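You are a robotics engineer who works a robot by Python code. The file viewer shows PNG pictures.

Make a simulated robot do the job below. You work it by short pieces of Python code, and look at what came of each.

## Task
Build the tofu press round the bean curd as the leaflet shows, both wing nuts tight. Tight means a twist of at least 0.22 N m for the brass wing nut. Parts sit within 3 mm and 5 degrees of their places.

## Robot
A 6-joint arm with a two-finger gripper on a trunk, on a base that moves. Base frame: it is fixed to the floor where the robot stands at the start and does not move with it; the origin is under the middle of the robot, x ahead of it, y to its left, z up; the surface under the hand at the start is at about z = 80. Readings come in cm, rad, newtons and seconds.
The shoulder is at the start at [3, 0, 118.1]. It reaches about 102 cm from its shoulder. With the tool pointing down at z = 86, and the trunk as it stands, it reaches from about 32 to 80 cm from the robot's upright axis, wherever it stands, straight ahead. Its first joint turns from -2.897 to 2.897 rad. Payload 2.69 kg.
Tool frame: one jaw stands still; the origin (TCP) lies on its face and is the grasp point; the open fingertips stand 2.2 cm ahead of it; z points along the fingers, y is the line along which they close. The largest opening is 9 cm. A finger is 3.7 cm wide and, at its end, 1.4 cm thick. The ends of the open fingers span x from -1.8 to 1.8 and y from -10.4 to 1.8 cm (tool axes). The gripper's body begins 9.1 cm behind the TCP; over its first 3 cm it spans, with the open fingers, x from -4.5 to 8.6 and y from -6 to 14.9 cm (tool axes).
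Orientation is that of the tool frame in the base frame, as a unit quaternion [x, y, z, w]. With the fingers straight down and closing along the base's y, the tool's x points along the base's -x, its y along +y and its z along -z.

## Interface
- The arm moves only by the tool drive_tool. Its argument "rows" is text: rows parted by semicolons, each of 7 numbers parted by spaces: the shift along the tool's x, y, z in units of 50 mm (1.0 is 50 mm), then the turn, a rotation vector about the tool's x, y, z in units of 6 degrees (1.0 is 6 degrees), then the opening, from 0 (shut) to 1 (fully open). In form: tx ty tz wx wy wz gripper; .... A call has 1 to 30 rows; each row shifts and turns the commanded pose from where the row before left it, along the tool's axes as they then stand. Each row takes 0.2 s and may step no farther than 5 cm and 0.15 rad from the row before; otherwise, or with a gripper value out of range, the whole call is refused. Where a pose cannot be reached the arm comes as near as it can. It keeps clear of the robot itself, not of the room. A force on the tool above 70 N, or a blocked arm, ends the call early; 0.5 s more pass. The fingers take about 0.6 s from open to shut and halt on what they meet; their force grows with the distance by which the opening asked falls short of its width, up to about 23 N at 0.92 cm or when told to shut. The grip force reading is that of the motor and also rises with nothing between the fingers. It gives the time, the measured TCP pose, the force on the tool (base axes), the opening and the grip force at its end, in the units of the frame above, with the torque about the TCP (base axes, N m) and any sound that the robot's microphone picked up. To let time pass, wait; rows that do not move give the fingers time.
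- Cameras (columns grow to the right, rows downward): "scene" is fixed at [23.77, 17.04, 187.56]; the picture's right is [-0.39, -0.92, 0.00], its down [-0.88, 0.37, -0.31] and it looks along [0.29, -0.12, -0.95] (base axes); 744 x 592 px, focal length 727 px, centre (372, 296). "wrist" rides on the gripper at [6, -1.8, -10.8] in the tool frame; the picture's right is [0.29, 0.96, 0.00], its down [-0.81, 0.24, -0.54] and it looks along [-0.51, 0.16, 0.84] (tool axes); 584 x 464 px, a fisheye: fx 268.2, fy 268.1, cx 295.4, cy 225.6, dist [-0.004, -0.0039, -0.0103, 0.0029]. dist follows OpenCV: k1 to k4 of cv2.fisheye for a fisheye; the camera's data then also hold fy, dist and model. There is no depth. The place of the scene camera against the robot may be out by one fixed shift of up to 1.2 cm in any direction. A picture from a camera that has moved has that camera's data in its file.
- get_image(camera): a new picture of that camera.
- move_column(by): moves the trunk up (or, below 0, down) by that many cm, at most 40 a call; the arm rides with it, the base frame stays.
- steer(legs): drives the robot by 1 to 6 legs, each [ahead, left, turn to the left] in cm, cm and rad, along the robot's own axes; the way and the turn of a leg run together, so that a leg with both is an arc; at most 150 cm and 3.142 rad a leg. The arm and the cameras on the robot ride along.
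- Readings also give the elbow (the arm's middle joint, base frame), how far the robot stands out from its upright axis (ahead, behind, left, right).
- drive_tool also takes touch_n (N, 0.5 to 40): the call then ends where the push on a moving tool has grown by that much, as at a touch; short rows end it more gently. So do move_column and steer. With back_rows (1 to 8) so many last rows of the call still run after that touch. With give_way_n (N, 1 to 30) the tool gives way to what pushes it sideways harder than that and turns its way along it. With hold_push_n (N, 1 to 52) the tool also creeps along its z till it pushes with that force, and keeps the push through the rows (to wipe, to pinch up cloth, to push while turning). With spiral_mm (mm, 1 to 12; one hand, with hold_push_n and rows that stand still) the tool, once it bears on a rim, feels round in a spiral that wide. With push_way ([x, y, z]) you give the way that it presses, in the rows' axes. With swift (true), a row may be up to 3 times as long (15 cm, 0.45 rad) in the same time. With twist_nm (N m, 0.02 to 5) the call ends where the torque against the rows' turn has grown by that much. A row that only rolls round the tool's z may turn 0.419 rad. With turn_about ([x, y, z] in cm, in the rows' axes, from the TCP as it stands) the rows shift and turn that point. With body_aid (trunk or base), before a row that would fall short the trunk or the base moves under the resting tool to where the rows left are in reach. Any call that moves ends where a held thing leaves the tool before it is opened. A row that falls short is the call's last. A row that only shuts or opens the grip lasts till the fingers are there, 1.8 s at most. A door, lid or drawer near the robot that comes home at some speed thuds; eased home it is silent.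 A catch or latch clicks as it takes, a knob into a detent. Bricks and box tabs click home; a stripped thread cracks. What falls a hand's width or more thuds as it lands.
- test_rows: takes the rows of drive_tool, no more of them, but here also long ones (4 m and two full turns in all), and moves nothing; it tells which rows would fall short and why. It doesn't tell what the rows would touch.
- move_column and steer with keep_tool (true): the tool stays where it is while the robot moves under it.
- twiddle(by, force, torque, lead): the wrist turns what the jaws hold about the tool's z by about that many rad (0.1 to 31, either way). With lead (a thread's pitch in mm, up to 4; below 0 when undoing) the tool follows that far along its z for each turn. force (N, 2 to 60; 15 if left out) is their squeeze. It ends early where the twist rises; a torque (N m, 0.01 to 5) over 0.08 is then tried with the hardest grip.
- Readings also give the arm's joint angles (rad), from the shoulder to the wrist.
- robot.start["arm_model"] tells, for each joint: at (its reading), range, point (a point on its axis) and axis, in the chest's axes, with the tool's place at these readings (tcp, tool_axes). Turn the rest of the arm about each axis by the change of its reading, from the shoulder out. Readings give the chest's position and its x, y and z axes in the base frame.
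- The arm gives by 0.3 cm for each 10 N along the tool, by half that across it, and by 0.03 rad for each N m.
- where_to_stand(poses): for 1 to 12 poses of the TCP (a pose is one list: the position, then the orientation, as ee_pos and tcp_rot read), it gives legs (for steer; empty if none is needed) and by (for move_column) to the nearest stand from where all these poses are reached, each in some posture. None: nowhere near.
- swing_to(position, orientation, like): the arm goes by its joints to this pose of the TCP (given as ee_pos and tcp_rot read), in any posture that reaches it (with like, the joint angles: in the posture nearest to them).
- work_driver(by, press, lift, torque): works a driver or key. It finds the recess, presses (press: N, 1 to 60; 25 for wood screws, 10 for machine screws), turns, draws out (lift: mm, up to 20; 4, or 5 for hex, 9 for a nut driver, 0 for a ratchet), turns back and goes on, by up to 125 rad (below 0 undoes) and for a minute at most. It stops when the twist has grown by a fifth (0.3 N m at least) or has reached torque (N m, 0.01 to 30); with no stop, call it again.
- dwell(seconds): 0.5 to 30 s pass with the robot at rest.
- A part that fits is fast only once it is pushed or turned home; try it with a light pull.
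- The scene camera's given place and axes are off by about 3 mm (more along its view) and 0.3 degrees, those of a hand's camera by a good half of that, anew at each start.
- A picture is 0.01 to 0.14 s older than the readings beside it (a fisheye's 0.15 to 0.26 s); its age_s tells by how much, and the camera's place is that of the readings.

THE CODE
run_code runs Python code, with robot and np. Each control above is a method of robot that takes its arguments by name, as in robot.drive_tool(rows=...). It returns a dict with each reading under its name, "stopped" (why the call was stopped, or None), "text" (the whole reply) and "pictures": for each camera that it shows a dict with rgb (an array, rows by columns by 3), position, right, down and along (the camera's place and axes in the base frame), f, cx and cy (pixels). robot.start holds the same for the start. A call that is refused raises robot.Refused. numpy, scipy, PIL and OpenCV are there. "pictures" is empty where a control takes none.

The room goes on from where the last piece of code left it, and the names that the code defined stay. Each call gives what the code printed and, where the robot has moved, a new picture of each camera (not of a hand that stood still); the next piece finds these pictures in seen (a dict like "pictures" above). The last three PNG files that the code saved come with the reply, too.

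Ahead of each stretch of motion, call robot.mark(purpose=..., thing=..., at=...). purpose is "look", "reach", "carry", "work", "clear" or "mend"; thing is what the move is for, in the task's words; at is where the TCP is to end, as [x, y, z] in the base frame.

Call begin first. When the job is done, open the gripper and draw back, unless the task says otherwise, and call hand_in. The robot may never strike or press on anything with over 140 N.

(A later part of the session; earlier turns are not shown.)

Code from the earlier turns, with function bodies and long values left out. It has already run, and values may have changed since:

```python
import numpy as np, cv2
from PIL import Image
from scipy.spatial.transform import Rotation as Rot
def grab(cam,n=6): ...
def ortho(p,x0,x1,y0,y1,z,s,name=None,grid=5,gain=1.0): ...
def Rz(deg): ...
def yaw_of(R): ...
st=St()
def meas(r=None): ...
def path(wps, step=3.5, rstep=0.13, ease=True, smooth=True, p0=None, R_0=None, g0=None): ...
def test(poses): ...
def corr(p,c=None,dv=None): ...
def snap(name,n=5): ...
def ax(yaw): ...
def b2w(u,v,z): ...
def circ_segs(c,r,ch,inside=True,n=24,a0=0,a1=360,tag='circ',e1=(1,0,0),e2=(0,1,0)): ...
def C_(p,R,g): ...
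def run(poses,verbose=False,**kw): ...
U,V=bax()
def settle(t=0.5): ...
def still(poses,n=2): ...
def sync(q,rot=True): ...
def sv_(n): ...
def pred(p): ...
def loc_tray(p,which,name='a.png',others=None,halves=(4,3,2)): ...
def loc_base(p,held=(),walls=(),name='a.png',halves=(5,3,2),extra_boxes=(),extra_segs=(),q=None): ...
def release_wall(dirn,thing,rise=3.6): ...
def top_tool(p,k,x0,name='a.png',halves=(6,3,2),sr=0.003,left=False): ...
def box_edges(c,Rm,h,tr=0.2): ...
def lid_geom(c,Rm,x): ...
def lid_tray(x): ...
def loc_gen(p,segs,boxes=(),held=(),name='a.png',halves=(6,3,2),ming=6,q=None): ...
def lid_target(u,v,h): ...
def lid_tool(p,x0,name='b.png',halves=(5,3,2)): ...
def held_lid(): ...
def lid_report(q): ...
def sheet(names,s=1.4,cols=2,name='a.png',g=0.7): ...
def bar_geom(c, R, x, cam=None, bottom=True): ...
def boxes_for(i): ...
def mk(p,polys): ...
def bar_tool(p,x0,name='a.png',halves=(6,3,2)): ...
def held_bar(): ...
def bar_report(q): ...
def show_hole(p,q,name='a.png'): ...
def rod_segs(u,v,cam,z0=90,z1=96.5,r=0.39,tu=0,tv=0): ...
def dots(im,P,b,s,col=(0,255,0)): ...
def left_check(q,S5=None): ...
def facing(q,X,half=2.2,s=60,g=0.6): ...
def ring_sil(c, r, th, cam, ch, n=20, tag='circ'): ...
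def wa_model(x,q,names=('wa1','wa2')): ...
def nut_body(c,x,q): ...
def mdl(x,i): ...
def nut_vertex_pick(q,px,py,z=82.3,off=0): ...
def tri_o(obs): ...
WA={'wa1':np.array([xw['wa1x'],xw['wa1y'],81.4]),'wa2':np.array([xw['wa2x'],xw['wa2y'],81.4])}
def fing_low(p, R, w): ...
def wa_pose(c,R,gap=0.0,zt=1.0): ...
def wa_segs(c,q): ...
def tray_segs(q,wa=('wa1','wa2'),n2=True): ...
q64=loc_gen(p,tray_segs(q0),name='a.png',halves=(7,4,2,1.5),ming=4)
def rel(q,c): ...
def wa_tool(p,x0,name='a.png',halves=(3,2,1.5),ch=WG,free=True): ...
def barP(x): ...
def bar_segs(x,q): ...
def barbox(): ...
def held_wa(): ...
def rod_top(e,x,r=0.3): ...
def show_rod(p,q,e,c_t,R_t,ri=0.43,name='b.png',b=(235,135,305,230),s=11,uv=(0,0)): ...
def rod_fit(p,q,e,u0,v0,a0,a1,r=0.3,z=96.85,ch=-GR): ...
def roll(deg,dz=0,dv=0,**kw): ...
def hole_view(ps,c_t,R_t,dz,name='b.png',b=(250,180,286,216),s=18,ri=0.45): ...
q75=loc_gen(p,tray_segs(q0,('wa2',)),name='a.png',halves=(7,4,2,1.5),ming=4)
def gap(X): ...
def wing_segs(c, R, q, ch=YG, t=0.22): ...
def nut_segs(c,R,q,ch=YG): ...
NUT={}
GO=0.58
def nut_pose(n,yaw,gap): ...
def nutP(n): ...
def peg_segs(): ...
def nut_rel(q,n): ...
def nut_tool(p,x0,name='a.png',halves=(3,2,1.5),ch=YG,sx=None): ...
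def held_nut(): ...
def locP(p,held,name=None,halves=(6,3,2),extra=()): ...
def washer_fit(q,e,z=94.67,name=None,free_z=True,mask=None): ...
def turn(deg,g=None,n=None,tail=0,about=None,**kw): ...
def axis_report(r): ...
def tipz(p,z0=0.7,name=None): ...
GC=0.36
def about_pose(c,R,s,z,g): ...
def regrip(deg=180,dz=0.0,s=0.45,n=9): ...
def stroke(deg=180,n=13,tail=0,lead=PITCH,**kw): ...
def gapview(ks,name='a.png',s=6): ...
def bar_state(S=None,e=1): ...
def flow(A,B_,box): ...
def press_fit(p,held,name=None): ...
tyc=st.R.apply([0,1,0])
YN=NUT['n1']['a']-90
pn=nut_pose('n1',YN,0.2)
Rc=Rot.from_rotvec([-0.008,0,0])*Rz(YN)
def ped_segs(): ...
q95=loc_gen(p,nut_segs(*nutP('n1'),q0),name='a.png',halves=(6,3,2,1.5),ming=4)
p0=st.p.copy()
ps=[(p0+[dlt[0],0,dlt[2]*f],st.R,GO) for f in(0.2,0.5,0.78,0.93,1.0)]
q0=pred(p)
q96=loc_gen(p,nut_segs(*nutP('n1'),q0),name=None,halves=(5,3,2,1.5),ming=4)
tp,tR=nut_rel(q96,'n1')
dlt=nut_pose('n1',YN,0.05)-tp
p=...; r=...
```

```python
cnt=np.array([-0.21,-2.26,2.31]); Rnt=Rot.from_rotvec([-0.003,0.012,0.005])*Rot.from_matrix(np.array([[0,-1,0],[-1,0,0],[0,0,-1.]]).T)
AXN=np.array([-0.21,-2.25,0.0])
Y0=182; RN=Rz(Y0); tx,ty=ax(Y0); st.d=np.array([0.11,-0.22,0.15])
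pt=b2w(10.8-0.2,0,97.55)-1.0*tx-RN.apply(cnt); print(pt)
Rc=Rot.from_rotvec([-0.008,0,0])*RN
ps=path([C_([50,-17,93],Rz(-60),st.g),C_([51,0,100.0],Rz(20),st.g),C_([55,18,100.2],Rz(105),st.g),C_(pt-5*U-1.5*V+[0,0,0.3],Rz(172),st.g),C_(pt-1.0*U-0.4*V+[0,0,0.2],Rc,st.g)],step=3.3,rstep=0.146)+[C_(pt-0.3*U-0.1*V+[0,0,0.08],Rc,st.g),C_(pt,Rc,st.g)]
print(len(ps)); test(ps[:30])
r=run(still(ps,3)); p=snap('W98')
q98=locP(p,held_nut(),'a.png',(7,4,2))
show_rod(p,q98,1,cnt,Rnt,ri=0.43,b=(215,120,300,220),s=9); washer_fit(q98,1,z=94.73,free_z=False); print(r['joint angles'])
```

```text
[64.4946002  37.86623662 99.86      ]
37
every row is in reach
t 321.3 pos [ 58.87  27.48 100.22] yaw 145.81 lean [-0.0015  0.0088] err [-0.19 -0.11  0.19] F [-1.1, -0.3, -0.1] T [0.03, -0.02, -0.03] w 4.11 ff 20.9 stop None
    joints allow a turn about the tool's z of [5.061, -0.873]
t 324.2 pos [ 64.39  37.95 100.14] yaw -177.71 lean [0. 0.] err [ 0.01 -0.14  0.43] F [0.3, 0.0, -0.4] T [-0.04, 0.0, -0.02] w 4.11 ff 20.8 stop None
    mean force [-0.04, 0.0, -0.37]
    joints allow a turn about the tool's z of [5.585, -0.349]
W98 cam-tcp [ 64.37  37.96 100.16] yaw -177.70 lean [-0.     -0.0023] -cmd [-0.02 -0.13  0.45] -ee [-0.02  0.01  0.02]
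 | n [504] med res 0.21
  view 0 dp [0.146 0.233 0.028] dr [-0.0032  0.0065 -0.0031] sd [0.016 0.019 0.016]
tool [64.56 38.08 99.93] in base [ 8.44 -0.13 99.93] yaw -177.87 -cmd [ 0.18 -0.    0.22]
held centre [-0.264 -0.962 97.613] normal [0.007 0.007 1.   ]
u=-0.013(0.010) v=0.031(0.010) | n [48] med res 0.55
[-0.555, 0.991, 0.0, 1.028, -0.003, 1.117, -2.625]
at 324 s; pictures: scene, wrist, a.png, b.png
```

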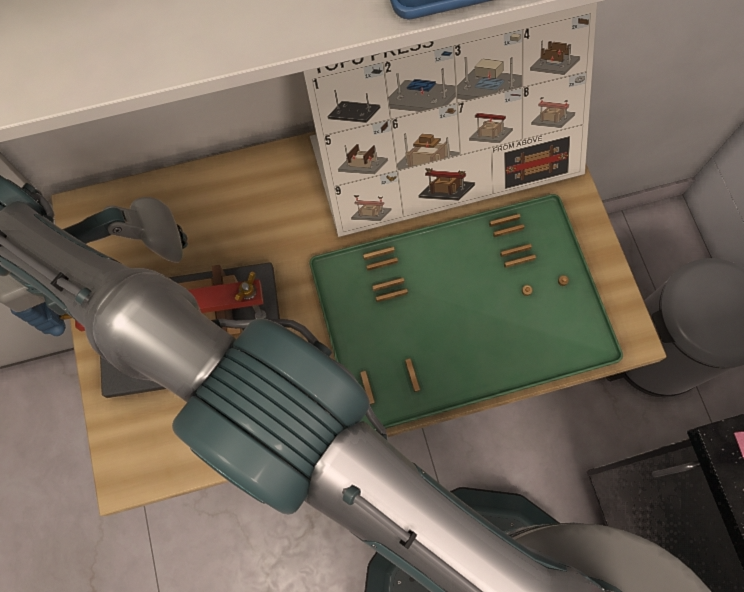

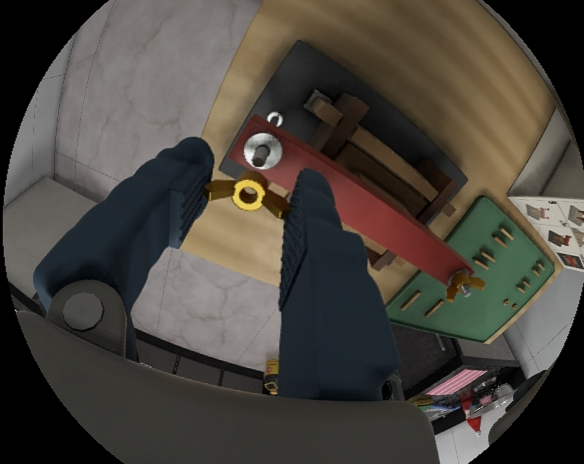

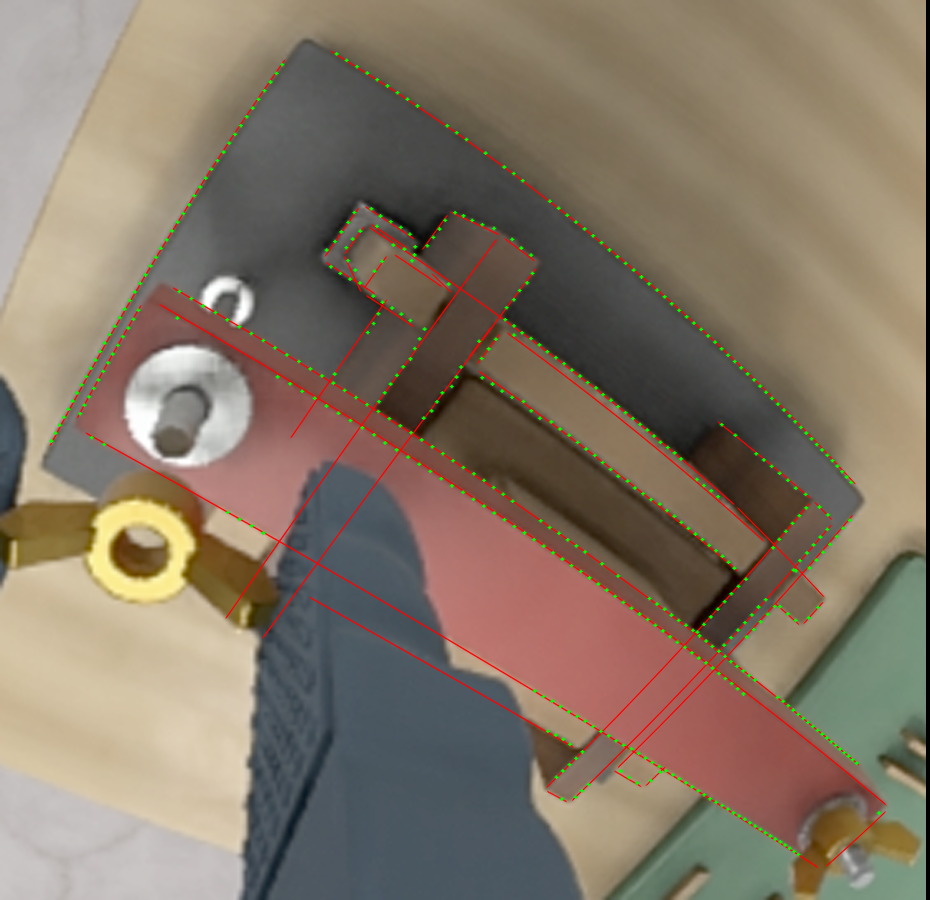

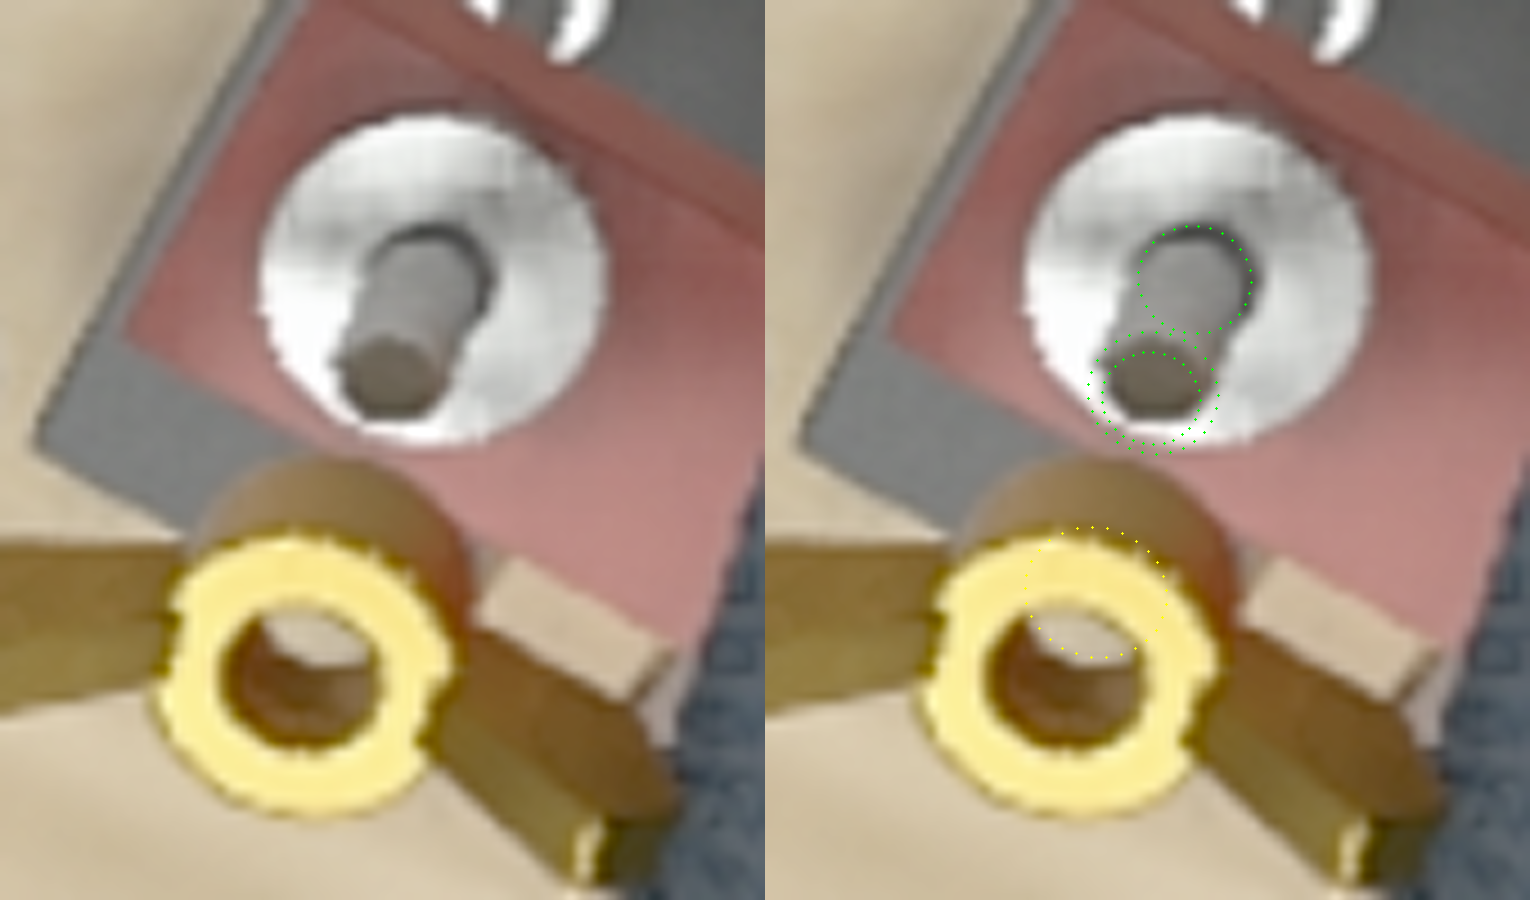

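```python
sync(q98,rot=False)
p0=st.p.copy(); dl=0.37*U+1.03*V
r=run(still([(p0+0.55*dl+[0,0,-0.15],st.R,st.g),(p0+0.9*dl+[0,0,-0.42],st.R,st.g),(p0+dl+[0,0,-0.6],st.R,st.g)],3)); p=snap('W99')
q99=locP(p,held_nut()); show_rod(p,q99,1,cnt,Rnt,ri=0.43,b=(215,130,300,220),s=9,uv=(0.045,0.1)); washer_fit(q99,1,z=94.73,free_z=False)
```

```text
t 325.5 pos [65.15 37.83 99.46] yaw -177.71 lean [0. 0.] err [-0.32 -0.37  0.35] F [0.5, -0.1, 0.2] T [0.01, 0.0, -0.01] w 4.11 ff 20.7 stop None
    mean force [-0.05, 0.22, -0.36]
    joints allow a turn about the tool's z of [5.585, -0.349]
W99 cam-tcp [65.45 38.02 99.6 ] yaw -177.84 lean [ 0.0005 -0.0012] -cmd [-0.03 -0.18  0.49] -ee [0.3  0.19 0.14]
 | n [498] med res 0.20
  view 0 dp [-0.085 -0.055 -0.064] dr [-0.0035  0.0068 -0.0003] sd [0.017 0.019 0.016]
tool [65.49 38.1  99.32] in base [ 8.68  0.77 99.32] yaw -177.86 -cmd [ 0.02 -0.09  0.21]
held centre [-1.8000e-02 -6.4000e-02  9.6998e+01] normal [0.006 0.007 1.   ]
u=-0.018(0.009) v=-0.017(0.009) | n [38] med res 0.16
at 326 s; pictures: scene, wrist, b.png
```

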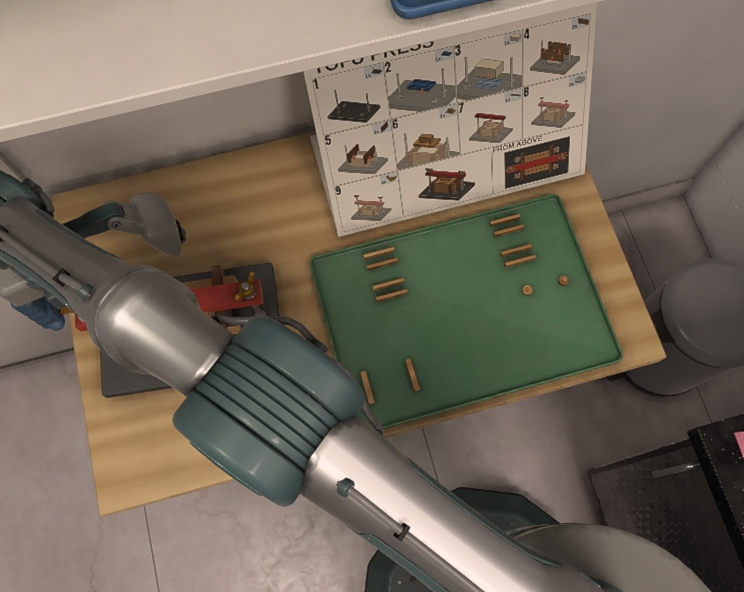

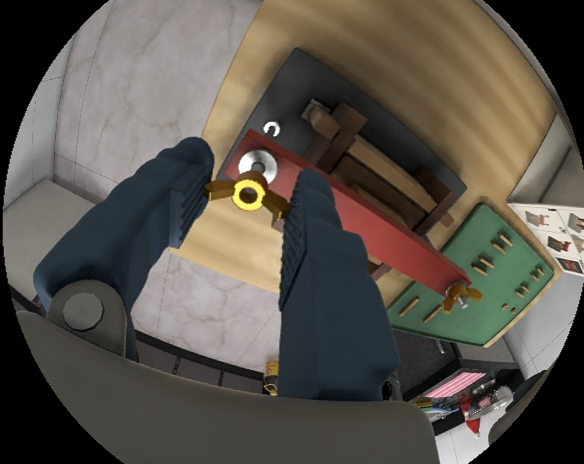

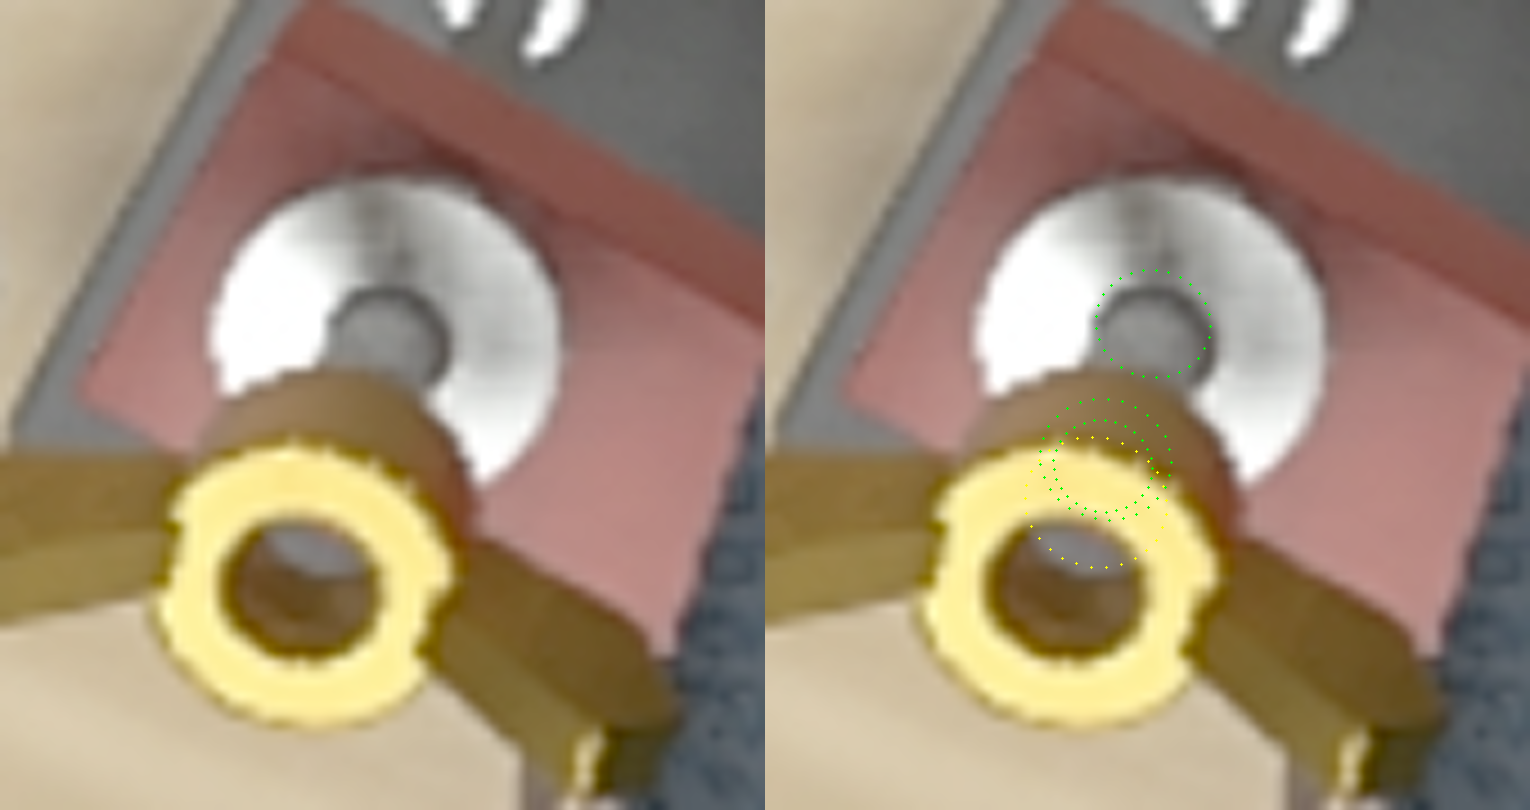

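```python
sync(q99,rot=False)
p0=st.p+0.03*U+0.17*V
zs=[0.03,0.06,0.15,0.25,0.35,0.5,0.7,0.9,1.1,1.3,1.45,1.6,1.72,1.84,1.96,2.08]
r=run([(p0-[0,0,z],st.R,st.g) for z in zs],touch_n=4); print('went',(p0-st.p).round(2)); settle(); p=snap('W100')
if r['stopped']: st.d[2]=-0.15
q100=locP(p,held_nut()); show_rod(p,q100,1,cnt,Rnt,ri=0.43,b=(215,130,300,220),s=9); axis_report(st.last)
```

```text
t 329.5 pos [65.37 38.02 97.62] yaw -177.71 lean [0. 0.] err [-0.28 -0.17  0.  ] F [-2.1, 1.8, -0.2] T [0.1, -0.03, 0.01] w 4.11 ff 20.5 stop stopped in row 16: the force on the tool changed by as much as was asked; the commanded pose now lies on the row's line, as far along as the tool got
    joints allow a turn about the tool's z of [5.585, -0.349]
    stopped in row 16 the force on the tool changed by as much as was asked; the commanded pose now lies on the row's line, as far along as the tool got
went [0.   0.   1.49]
t 330.0 pos [65.37 38.02 97.62] yaw -177.71 lean [0. 0.] err [-0.28 -0.17  0.  ] F [-1.4, 2.9, -0.2] T [0.04, 0.0, 0.01] w 4.11 ff 20.8 stop None
    mean force [-2.02, 2.28, -0.73]
W100 cam-tcp [65.52 38.08 97.56] yaw -177.73 lean [ 0.0014 -0.0033] -cmd [-0.12 -0.11 -0.06] -ee [ 0.15  0.06 -0.06]
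 | n [512] med res 0.22
  view 0 dp [ 0.053  0.041 -0.133] dr [-0.0009  0.0078 -0.0002] sd [0.016 0.017 0.014]
tool [65.64 38.13 97.39] in base [ 8.74  0.9  97.39] yaw -177.74 -cmd [-0.01 -0.06 -0.23]
held centre [3.5000e-02 6.1000e-02 9.5068e+01] normal [0.005 0.007 1.   ]
   axis [10.67 -0.16 97.62] j6 -2.634 twist about nut -0.028
at 330 s; pictures: scene, wrist, b.png
```

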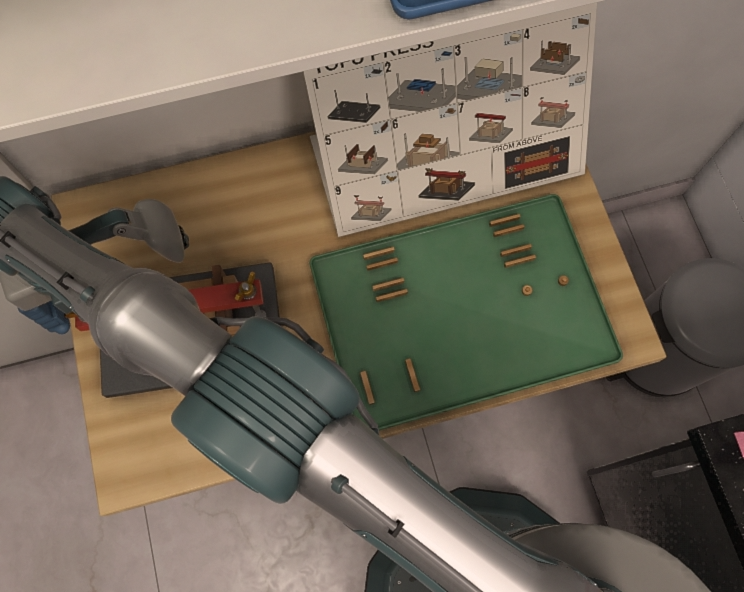

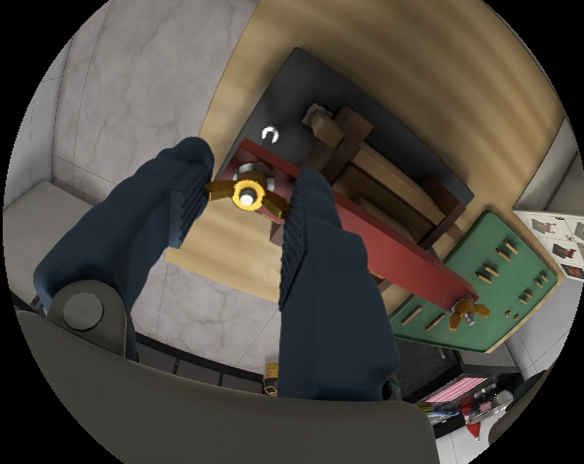

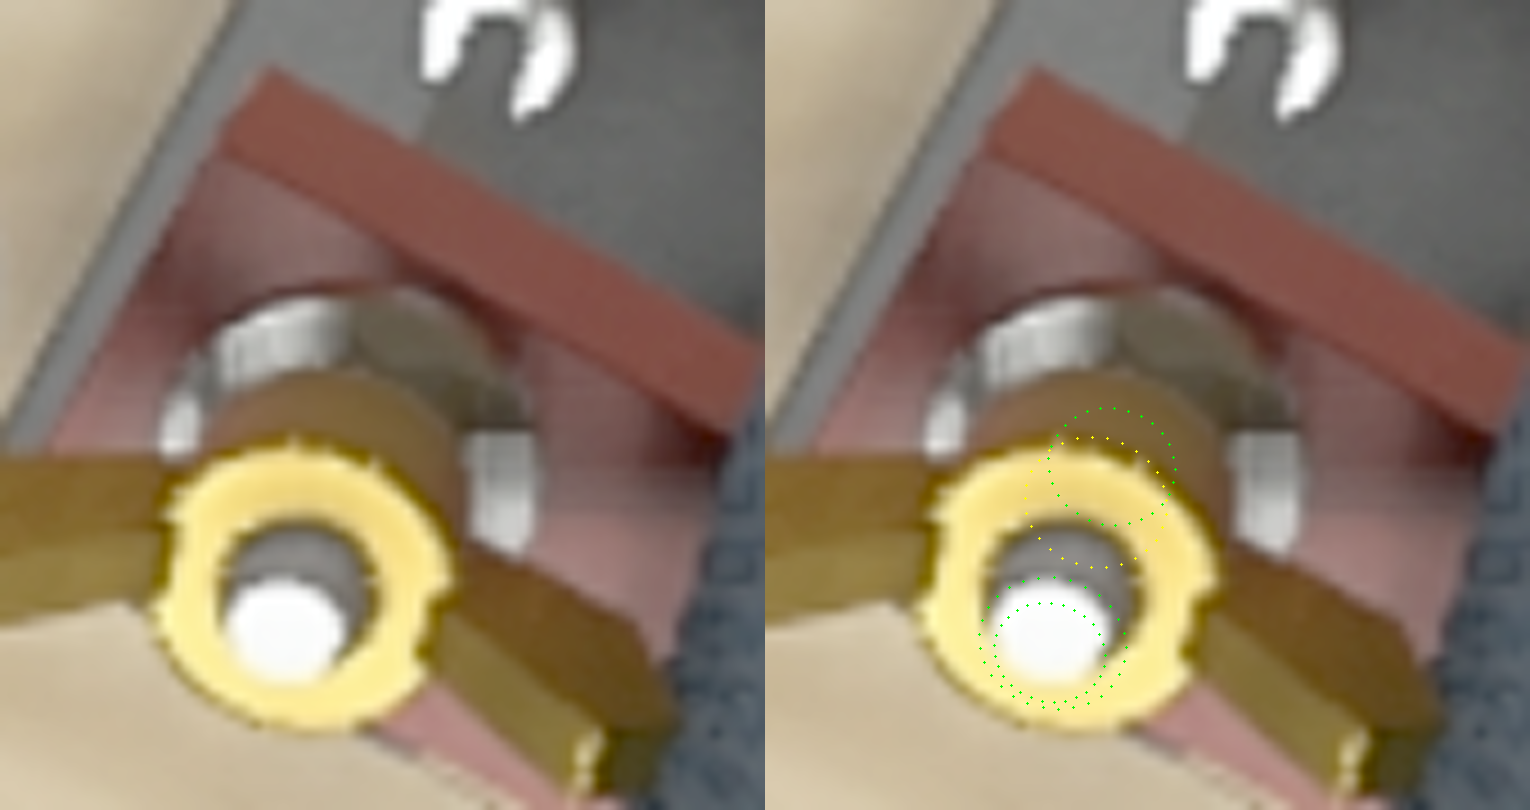

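```python
robot.mark(purpose='work',thing='brass wing nut',at=[float(a) for a in b2w(10.8,2.25,97.0)])
st.p[2]-=0.14
r=stroke(312,n=28,tail=2,twist_nm=0.35); p=snap('W101'); gapview(['W100','W101'],s=8); half_turns=312/180
```

```text
t 336.1 pos [66.81 39.   97.4 ] yaw -129.69 lean [-0.0028 -0.0035] err [-0.41 -0.14  0.03] F [-1.4, -4.1, 0.7] T [0.22, 0.21, 0.11] w 4.11 ff 20.8 stop None
    mean force [-1.2, -3.89, 0.61]
    joints allow a turn about the tool's z of [0.175, -5.76]
   axis [10.66 -0.28 97.4 ] j6 2.815 twist about nut 0.022
W101 cam-tcp [66.94 38.96 97.42] yaw -129.89 lean [-0.004  -0.0051] -cmd [-0.28 -0.19  0.05] -ee [ 0.13 -0.04  0.02]
at 336 s; pictures: scene, wrist, a.png
```

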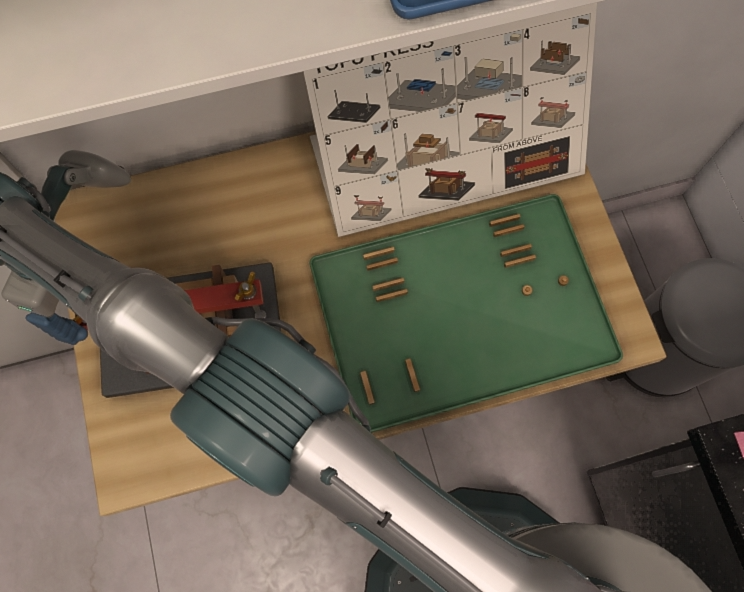

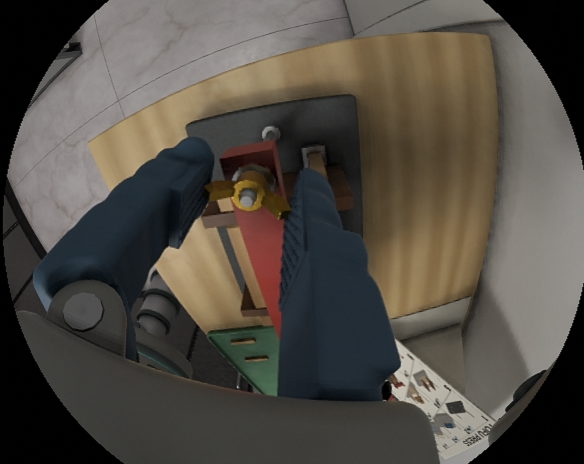

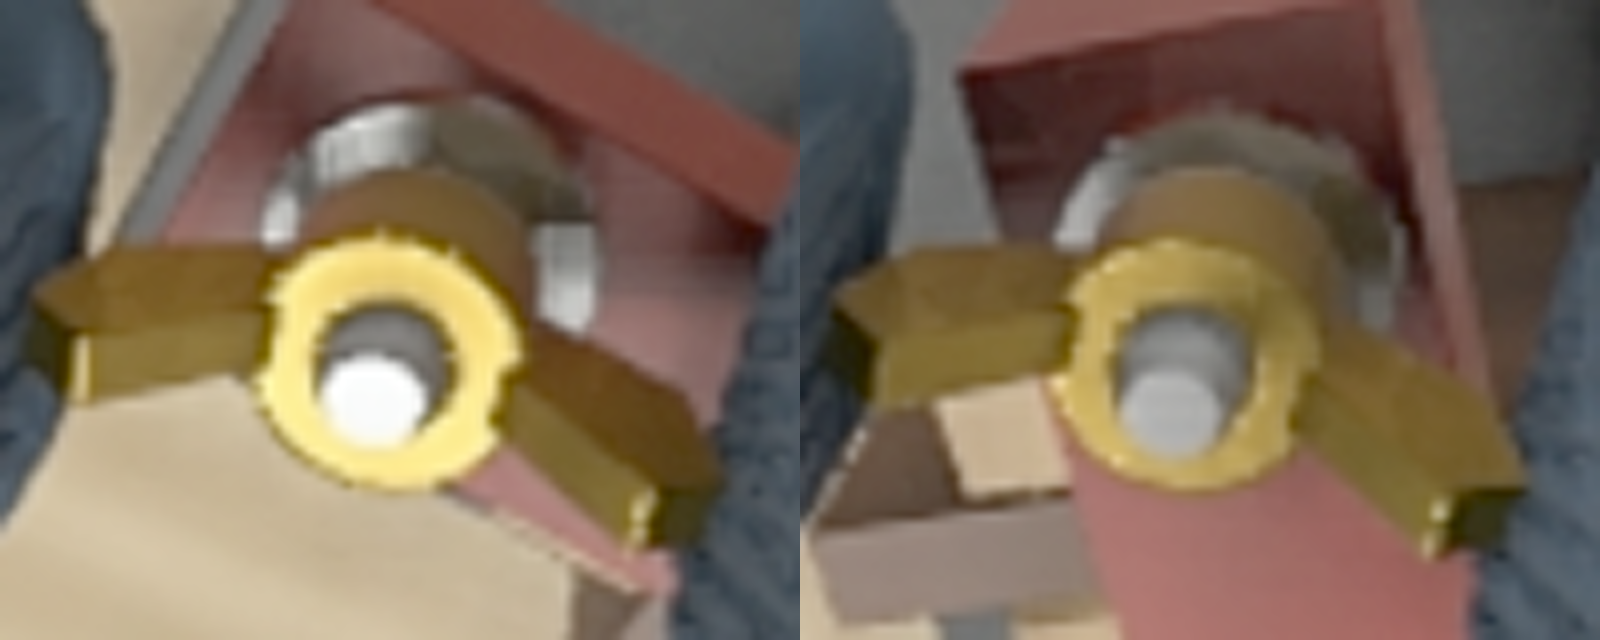

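```python
for i in range(4):
    r=regrip()
    if r['stopped'] or abs(r['grip_width']-4.12)>0.1: break
    r=stroke(twist_nm=0.3,tail=2 if i==3 else 0)
    if r['stopped']: break
    half_turns+=1
p=snap('W102'); gapview(['W101','W102'],s=8); print(half_turns)
```

```text
t 339.9 pos [63.3  41.39 97.47] yaw 50.57 lean [ 0.0027 -0.001 ] err [-0.2  -0.32  0.1 ] F [3.1, -1.4, 0.4] T [0.02, 0.03, 0.02] w 4.11 ff 21.0 stop None
    joints allow a turn about the tool's z of [3.142, -2.618]
   axis [ 1.056e+01 -3.000e-02  9.748e+01] j6 -0.278 twist about nut 0.007
t 343.0 pos [66.97 39.03 97.35] yaw -129.84 lean [ 0.0027 -0.001 ] err [-0.25 -0.11  0.04] F [2.7, -1.1, -0.4] T [0.17, 0.18, -0.03] w 4.11 ff 20.1 stop None
    joints allow a turn about the tool's z of [0.175, -5.76]
   axis [10.73 -0.13 97.34] j6 2.813 twist about nut -0.016
t 346.3 pos [63.35 41.37 97.53] yaw 50.16 lean [ 0.0044 -0.0046] err [-0.15 -0.34  0.22] F [4.3, -1.9, -0.1] T [0.0, -0.01, 0.04] w 4.11 ff 20.9 stop None
    joints allow a turn about the tool's z of [3.142, -2.618]
   axis [1.054e+01 2.000e-02 9.754e+01] j6 -0.269 twist about nut 0.020
t 349.3 pos [66.92 38.96 97.33] yaw -130.10 lean [-0.001  -0.0027] err [-0.3  -0.18  0.08] F [2.9, -2.1, 1.4] T [0.23, 0.2, 0.01] w 4.11 ff 20.8 stop None
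    joints allow a turn about the tool's z of [0.175, -5.76]
   axis [10.66 -0.16 97.33] j6 2.819 twist about nut 0.008
t 352.6 pos [63.45 41.46 97.3 ] yaw 50.41 lean [ 0.007  -0.0055] err [-0.05 -0.25  0.05] F [7.5, -4.3, -0.5] T [0.02, 0.07, 0.01] w 4.11 ff 21.1 stop None
    joints allow a turn about the tool's z of [3.142, -2.618]
   axis [10.66  0.1  97.32] j6 -0.271 twist about nut -0.005
t 355.6 pos [66.88 38.97 97.24] yaw -129.84 lean [-0.0018 -0.0008] err [-0.34 -0.17  0.06] F [0.4, -3.7, 0.4] T [-0.03, -0.05, 0.06] w 4.11 ff 21.0 stop None
    joints allow a turn about the tool's z of [0.175, -5.76]
   axis [10.65 -0.21 97.24] j6 2.817 twist about nut -0.004
t 359.1 pos [63.39 41.38 97.16] yaw 50.16 lean [ 0.0017 -0.0036] err [-0.11 -0.33 -0.02] F [6.8, -3.4, -0.3] T [0.05, -0.02, -0.01] w 4.11 ff 20.7 stop None
    joints allow a turn about the tool's z of [3.142, -2.618]
   axis [1.056e+01 6.000e-02 9.717e+01] j6 -0.269 twist about nut -0.034
t 363.8 pos [66.93 38.88 97.18] yaw -129.43 lean [-0.0037 -0.0062] err [-0.29 -0.26  0.06] F [-1.4, -6.1, 0.3] T [0.02, 0.02, 0.15] w 4.11 ff 20.8 stop None
    mean force [-1.02, -6.44, 0.89]
    joints allow a turn about the tool's z of [0.175, -5.76]
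   axis [10.56 -0.14 97.18] j6 2.812 twist about nut 0.017
W102 cam-tcp [67.02 39.11 97.2 ] yaw -129.47 lean [-0.0016 -0.0072] -cmd [-0.2  -0.04  0.07] -ee [0.09 0.23 0.02]
5.733333333333333
at 364 s; pictures: scene, wrist, a.png
```

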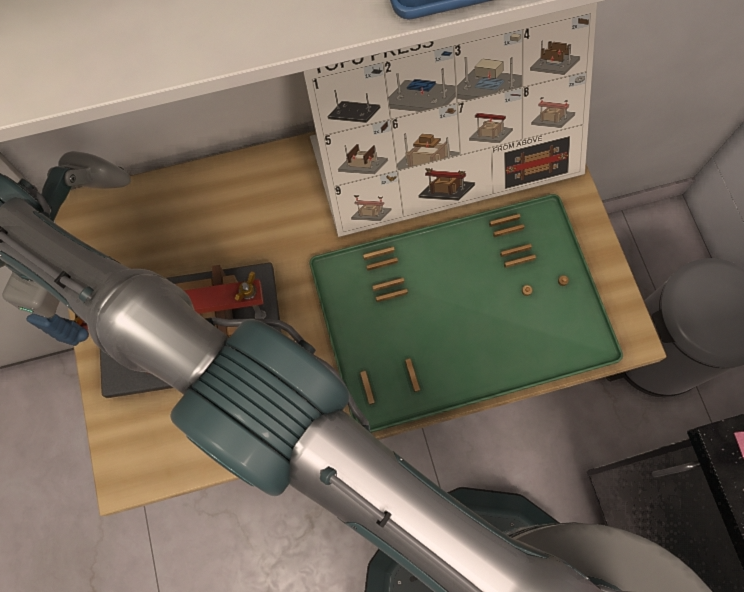

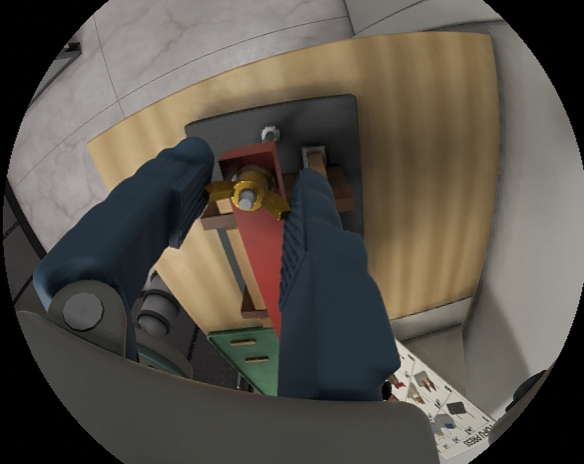

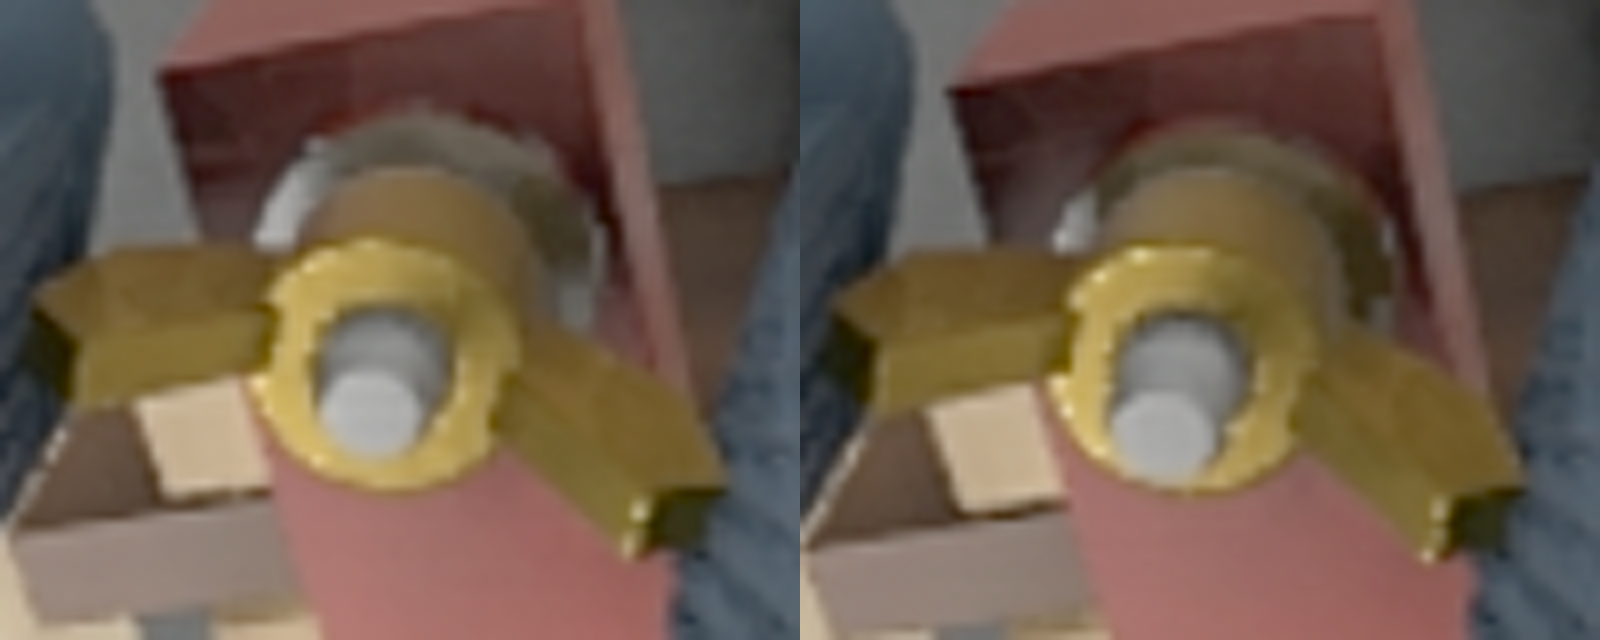

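```python
st.p=st.p+[0.04,-0.06,0]
r=regrip()
r=stroke(n=27,twist_nm=0.3,tail=3); p=snap('W103'); gapview(['W102','W103'],s=8)
if not r['stopped']: half_turns+=1
```

```text
t 368.2 pos [63.24 41.45 97.36] yaw 50.16 lean [ 0.0052 -0.0064] err [-0.3  -0.2   0.24] F [7.4, -5.8, 0.5] T [0.03, 0.02, -0.02] w 4.11 ff 21.3 stop None
    joints allow a turn about the tool's z of [3.142, -2.618]
   axis [10.59 -0.1  97.38] j6 -0.262 twist about nut -0.007
t: 375.9
ee_pos: [67.0, 39.15, 97.26]
tcp_rot: [0.884, 0.468, -0.003, 0.002]
force: [1.2, -1.0, 0.6]
ft_torque: [-0.03, -0.01, -0.06]
grip_width: 4.11
finger_force: 20.9
joint angles: [-0.552, 1.133, 0.0, 0.822, -0.005, 1.189, 2.717]
elbow: [35.55, 20.14, 131.87]
joints allow a turn about the tool's z of: [0.175, -5.585]
trunk travel left (down, up): [-25.0, 29.0]
robot x, y, heading: [-0.33, -0.69, -0.002]
stands out: [81.2, 27.0, 47.6, 27.0]
chest position: [0.46, 0.24, 118.1]
chest axes: [[1.0, 0.0002, -0.0039], [-0.0002, 1.0, -0.002], [0.0039, 0.002, 1.0]]
stopped in row 27: the torque grew by the amount asked; the commanded pose is now the measured one
t 375.9 pos [67.   39.15 97.26] yaw -124.21 lean [-0.0034 -0.0063] err [ 3.46 -2.5   0.14] F [1.2, -1.0, 0.6] T [-0.03, -0.01, -0.06] w 4.11 ff 20.9 stop stopped in row 27: the torque grew by the amount asked; the commanded pose is now the measured one
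    joints allow a turn about the tool's z of [0.175, -5.585]
    stopped in row 27 the torque grew by the amount asked; the commanded pose is now the measured one
   axis [10.64 -0.2  97.26] j6 2.717 twist about nut -0.067
W103 cam-tcp [67.1  39.34 97.28] yaw -123.95 lean [-0.0018 -0.006 ] -cmd [ 3.56 -2.31  0.16] -ee [0.1  0.19 0.02]
at 376 s; pictures: scene, wrist, a.png
```

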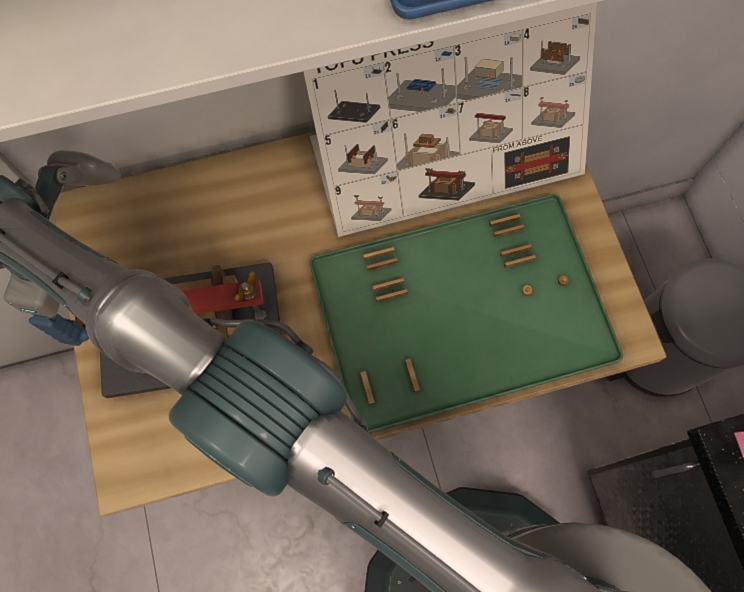

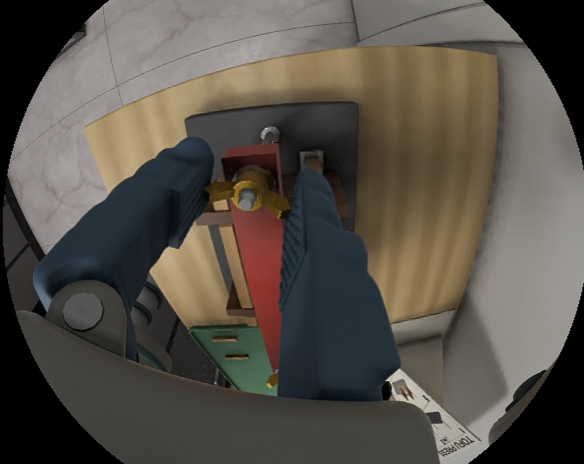

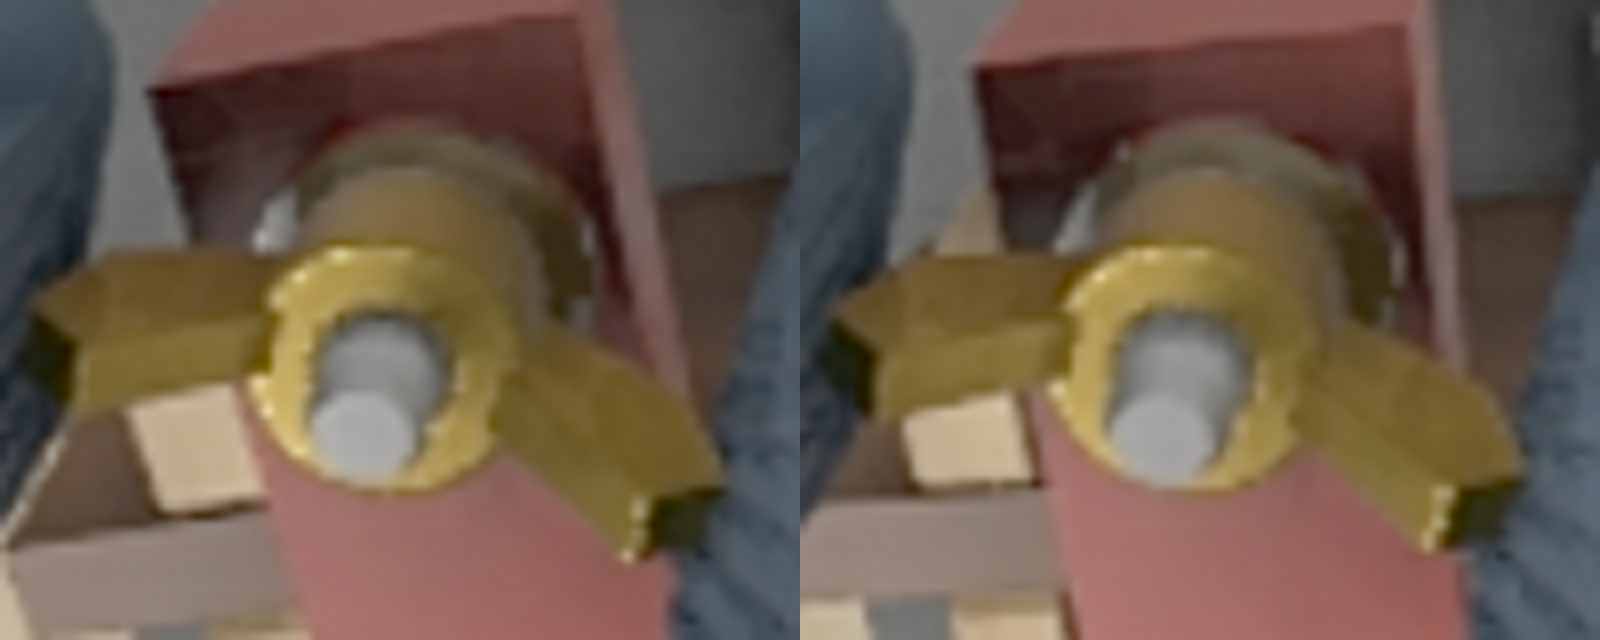

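```python
st.p,st.R=meas(st.last); half_turns+=174/180
def twist(n=4):
    T=[];F=[]
    for i in range(n):
        r=robot.dwell(seconds=0.5); st.last=r; T.append(r['ft_torque']); F.append(r['mean force'])
    pm,Rm=meas(r); a=Rm.apply(AXN); T=np.array(T); F=np.mean(F,0); M=T[:,2].mean()+np.cross(-a/100,F)[2]
    print('Tz',T[:,2],'F',F.round(2),'twist about nut %.3f'%M,'yaw %.2f'%yaw_of(Rm),'cmd %.2f'%yaw_of(st.R),'j6',r['joint angles'][-1]); return M
r=stroke(3,n=3,tail=2); M=twist(3)
```

```text
t 376.9 pos [66.94 39.13 97.2 ] yaw -126.77 lean [ 0.0018 -0.0036] err [-0.    0.08 -0.06] F [3.5, 2.1, -0.4] T [-0.04, -0.14, 0.09] w 4.11 ff 20.7 stop None
    mean force [2.62, 1.78, -0.25]
    joints allow a turn about the tool's z of [0.175, -5.76]
   axis [10.71 -0.23 97.19] j6 2.761 twist about nut 0.155
Tz [ 0.06 -0.04  0.04] F [ 2.54  2.5  -0.09] twist about nut 0.098 yaw -126.92 cmd -127.21 j6 2.765
at 378 s; pictures: scene, wrist
```

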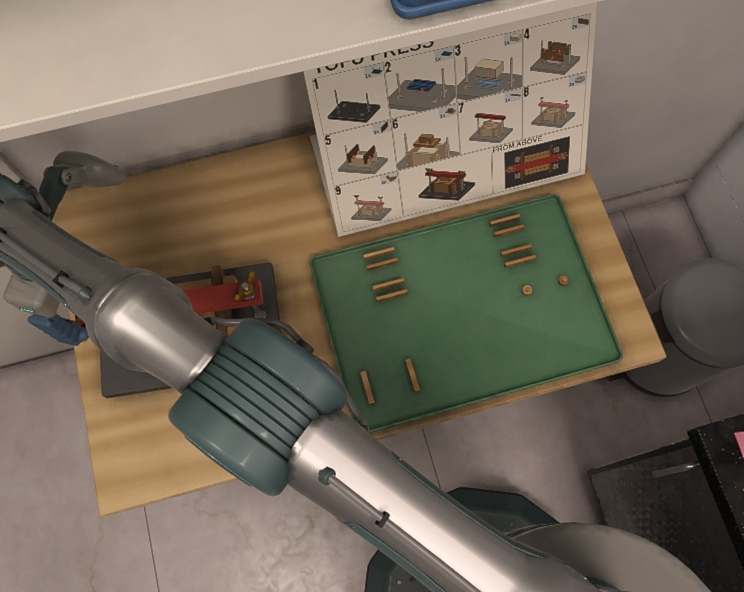

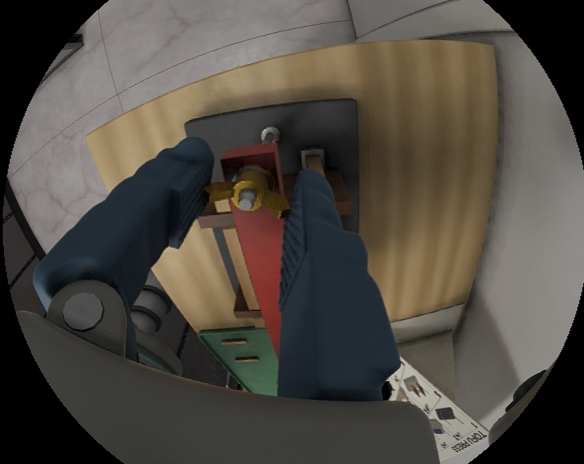

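```python
r=stroke(3,n=3,tail=2); M=twist(3); p=snap('W104'); gapview(['W103','W104'],s=8)
```

```text
t 379.5 pos [66.75 39.01 97.22] yaw -129.59 lean [-0.0028 -0.0035] err [-0.13  0.06 -0.04] F [0.3, 1.0, 2.8] T [0.03, 0.04, 0.21] w 4.11 ff 20.8 stop None
    mean force [0.61, 0.42, 1.37]
    joints allow a turn about the tool's z of [0.175, -5.76]
   axis [10.65 -0.34 97.22] j6 2.810 twist about nut 0.226
Tz [0.15 0.14 0.1 ] F [ 0.47 -0.67  2.05] twist about nut 0.123 yaw -129.69 cmd -130.21 j6 2.813
W104 cam-tcp [66.96 38.95 97.17] yaw -129.82 lean [-0.004  -0.0008] -cmd [ 0.08  0.   -0.08] -ee [ 0.21 -0.06 -0.05]
at 381 s; pictures: scene, wrist, a.png
```

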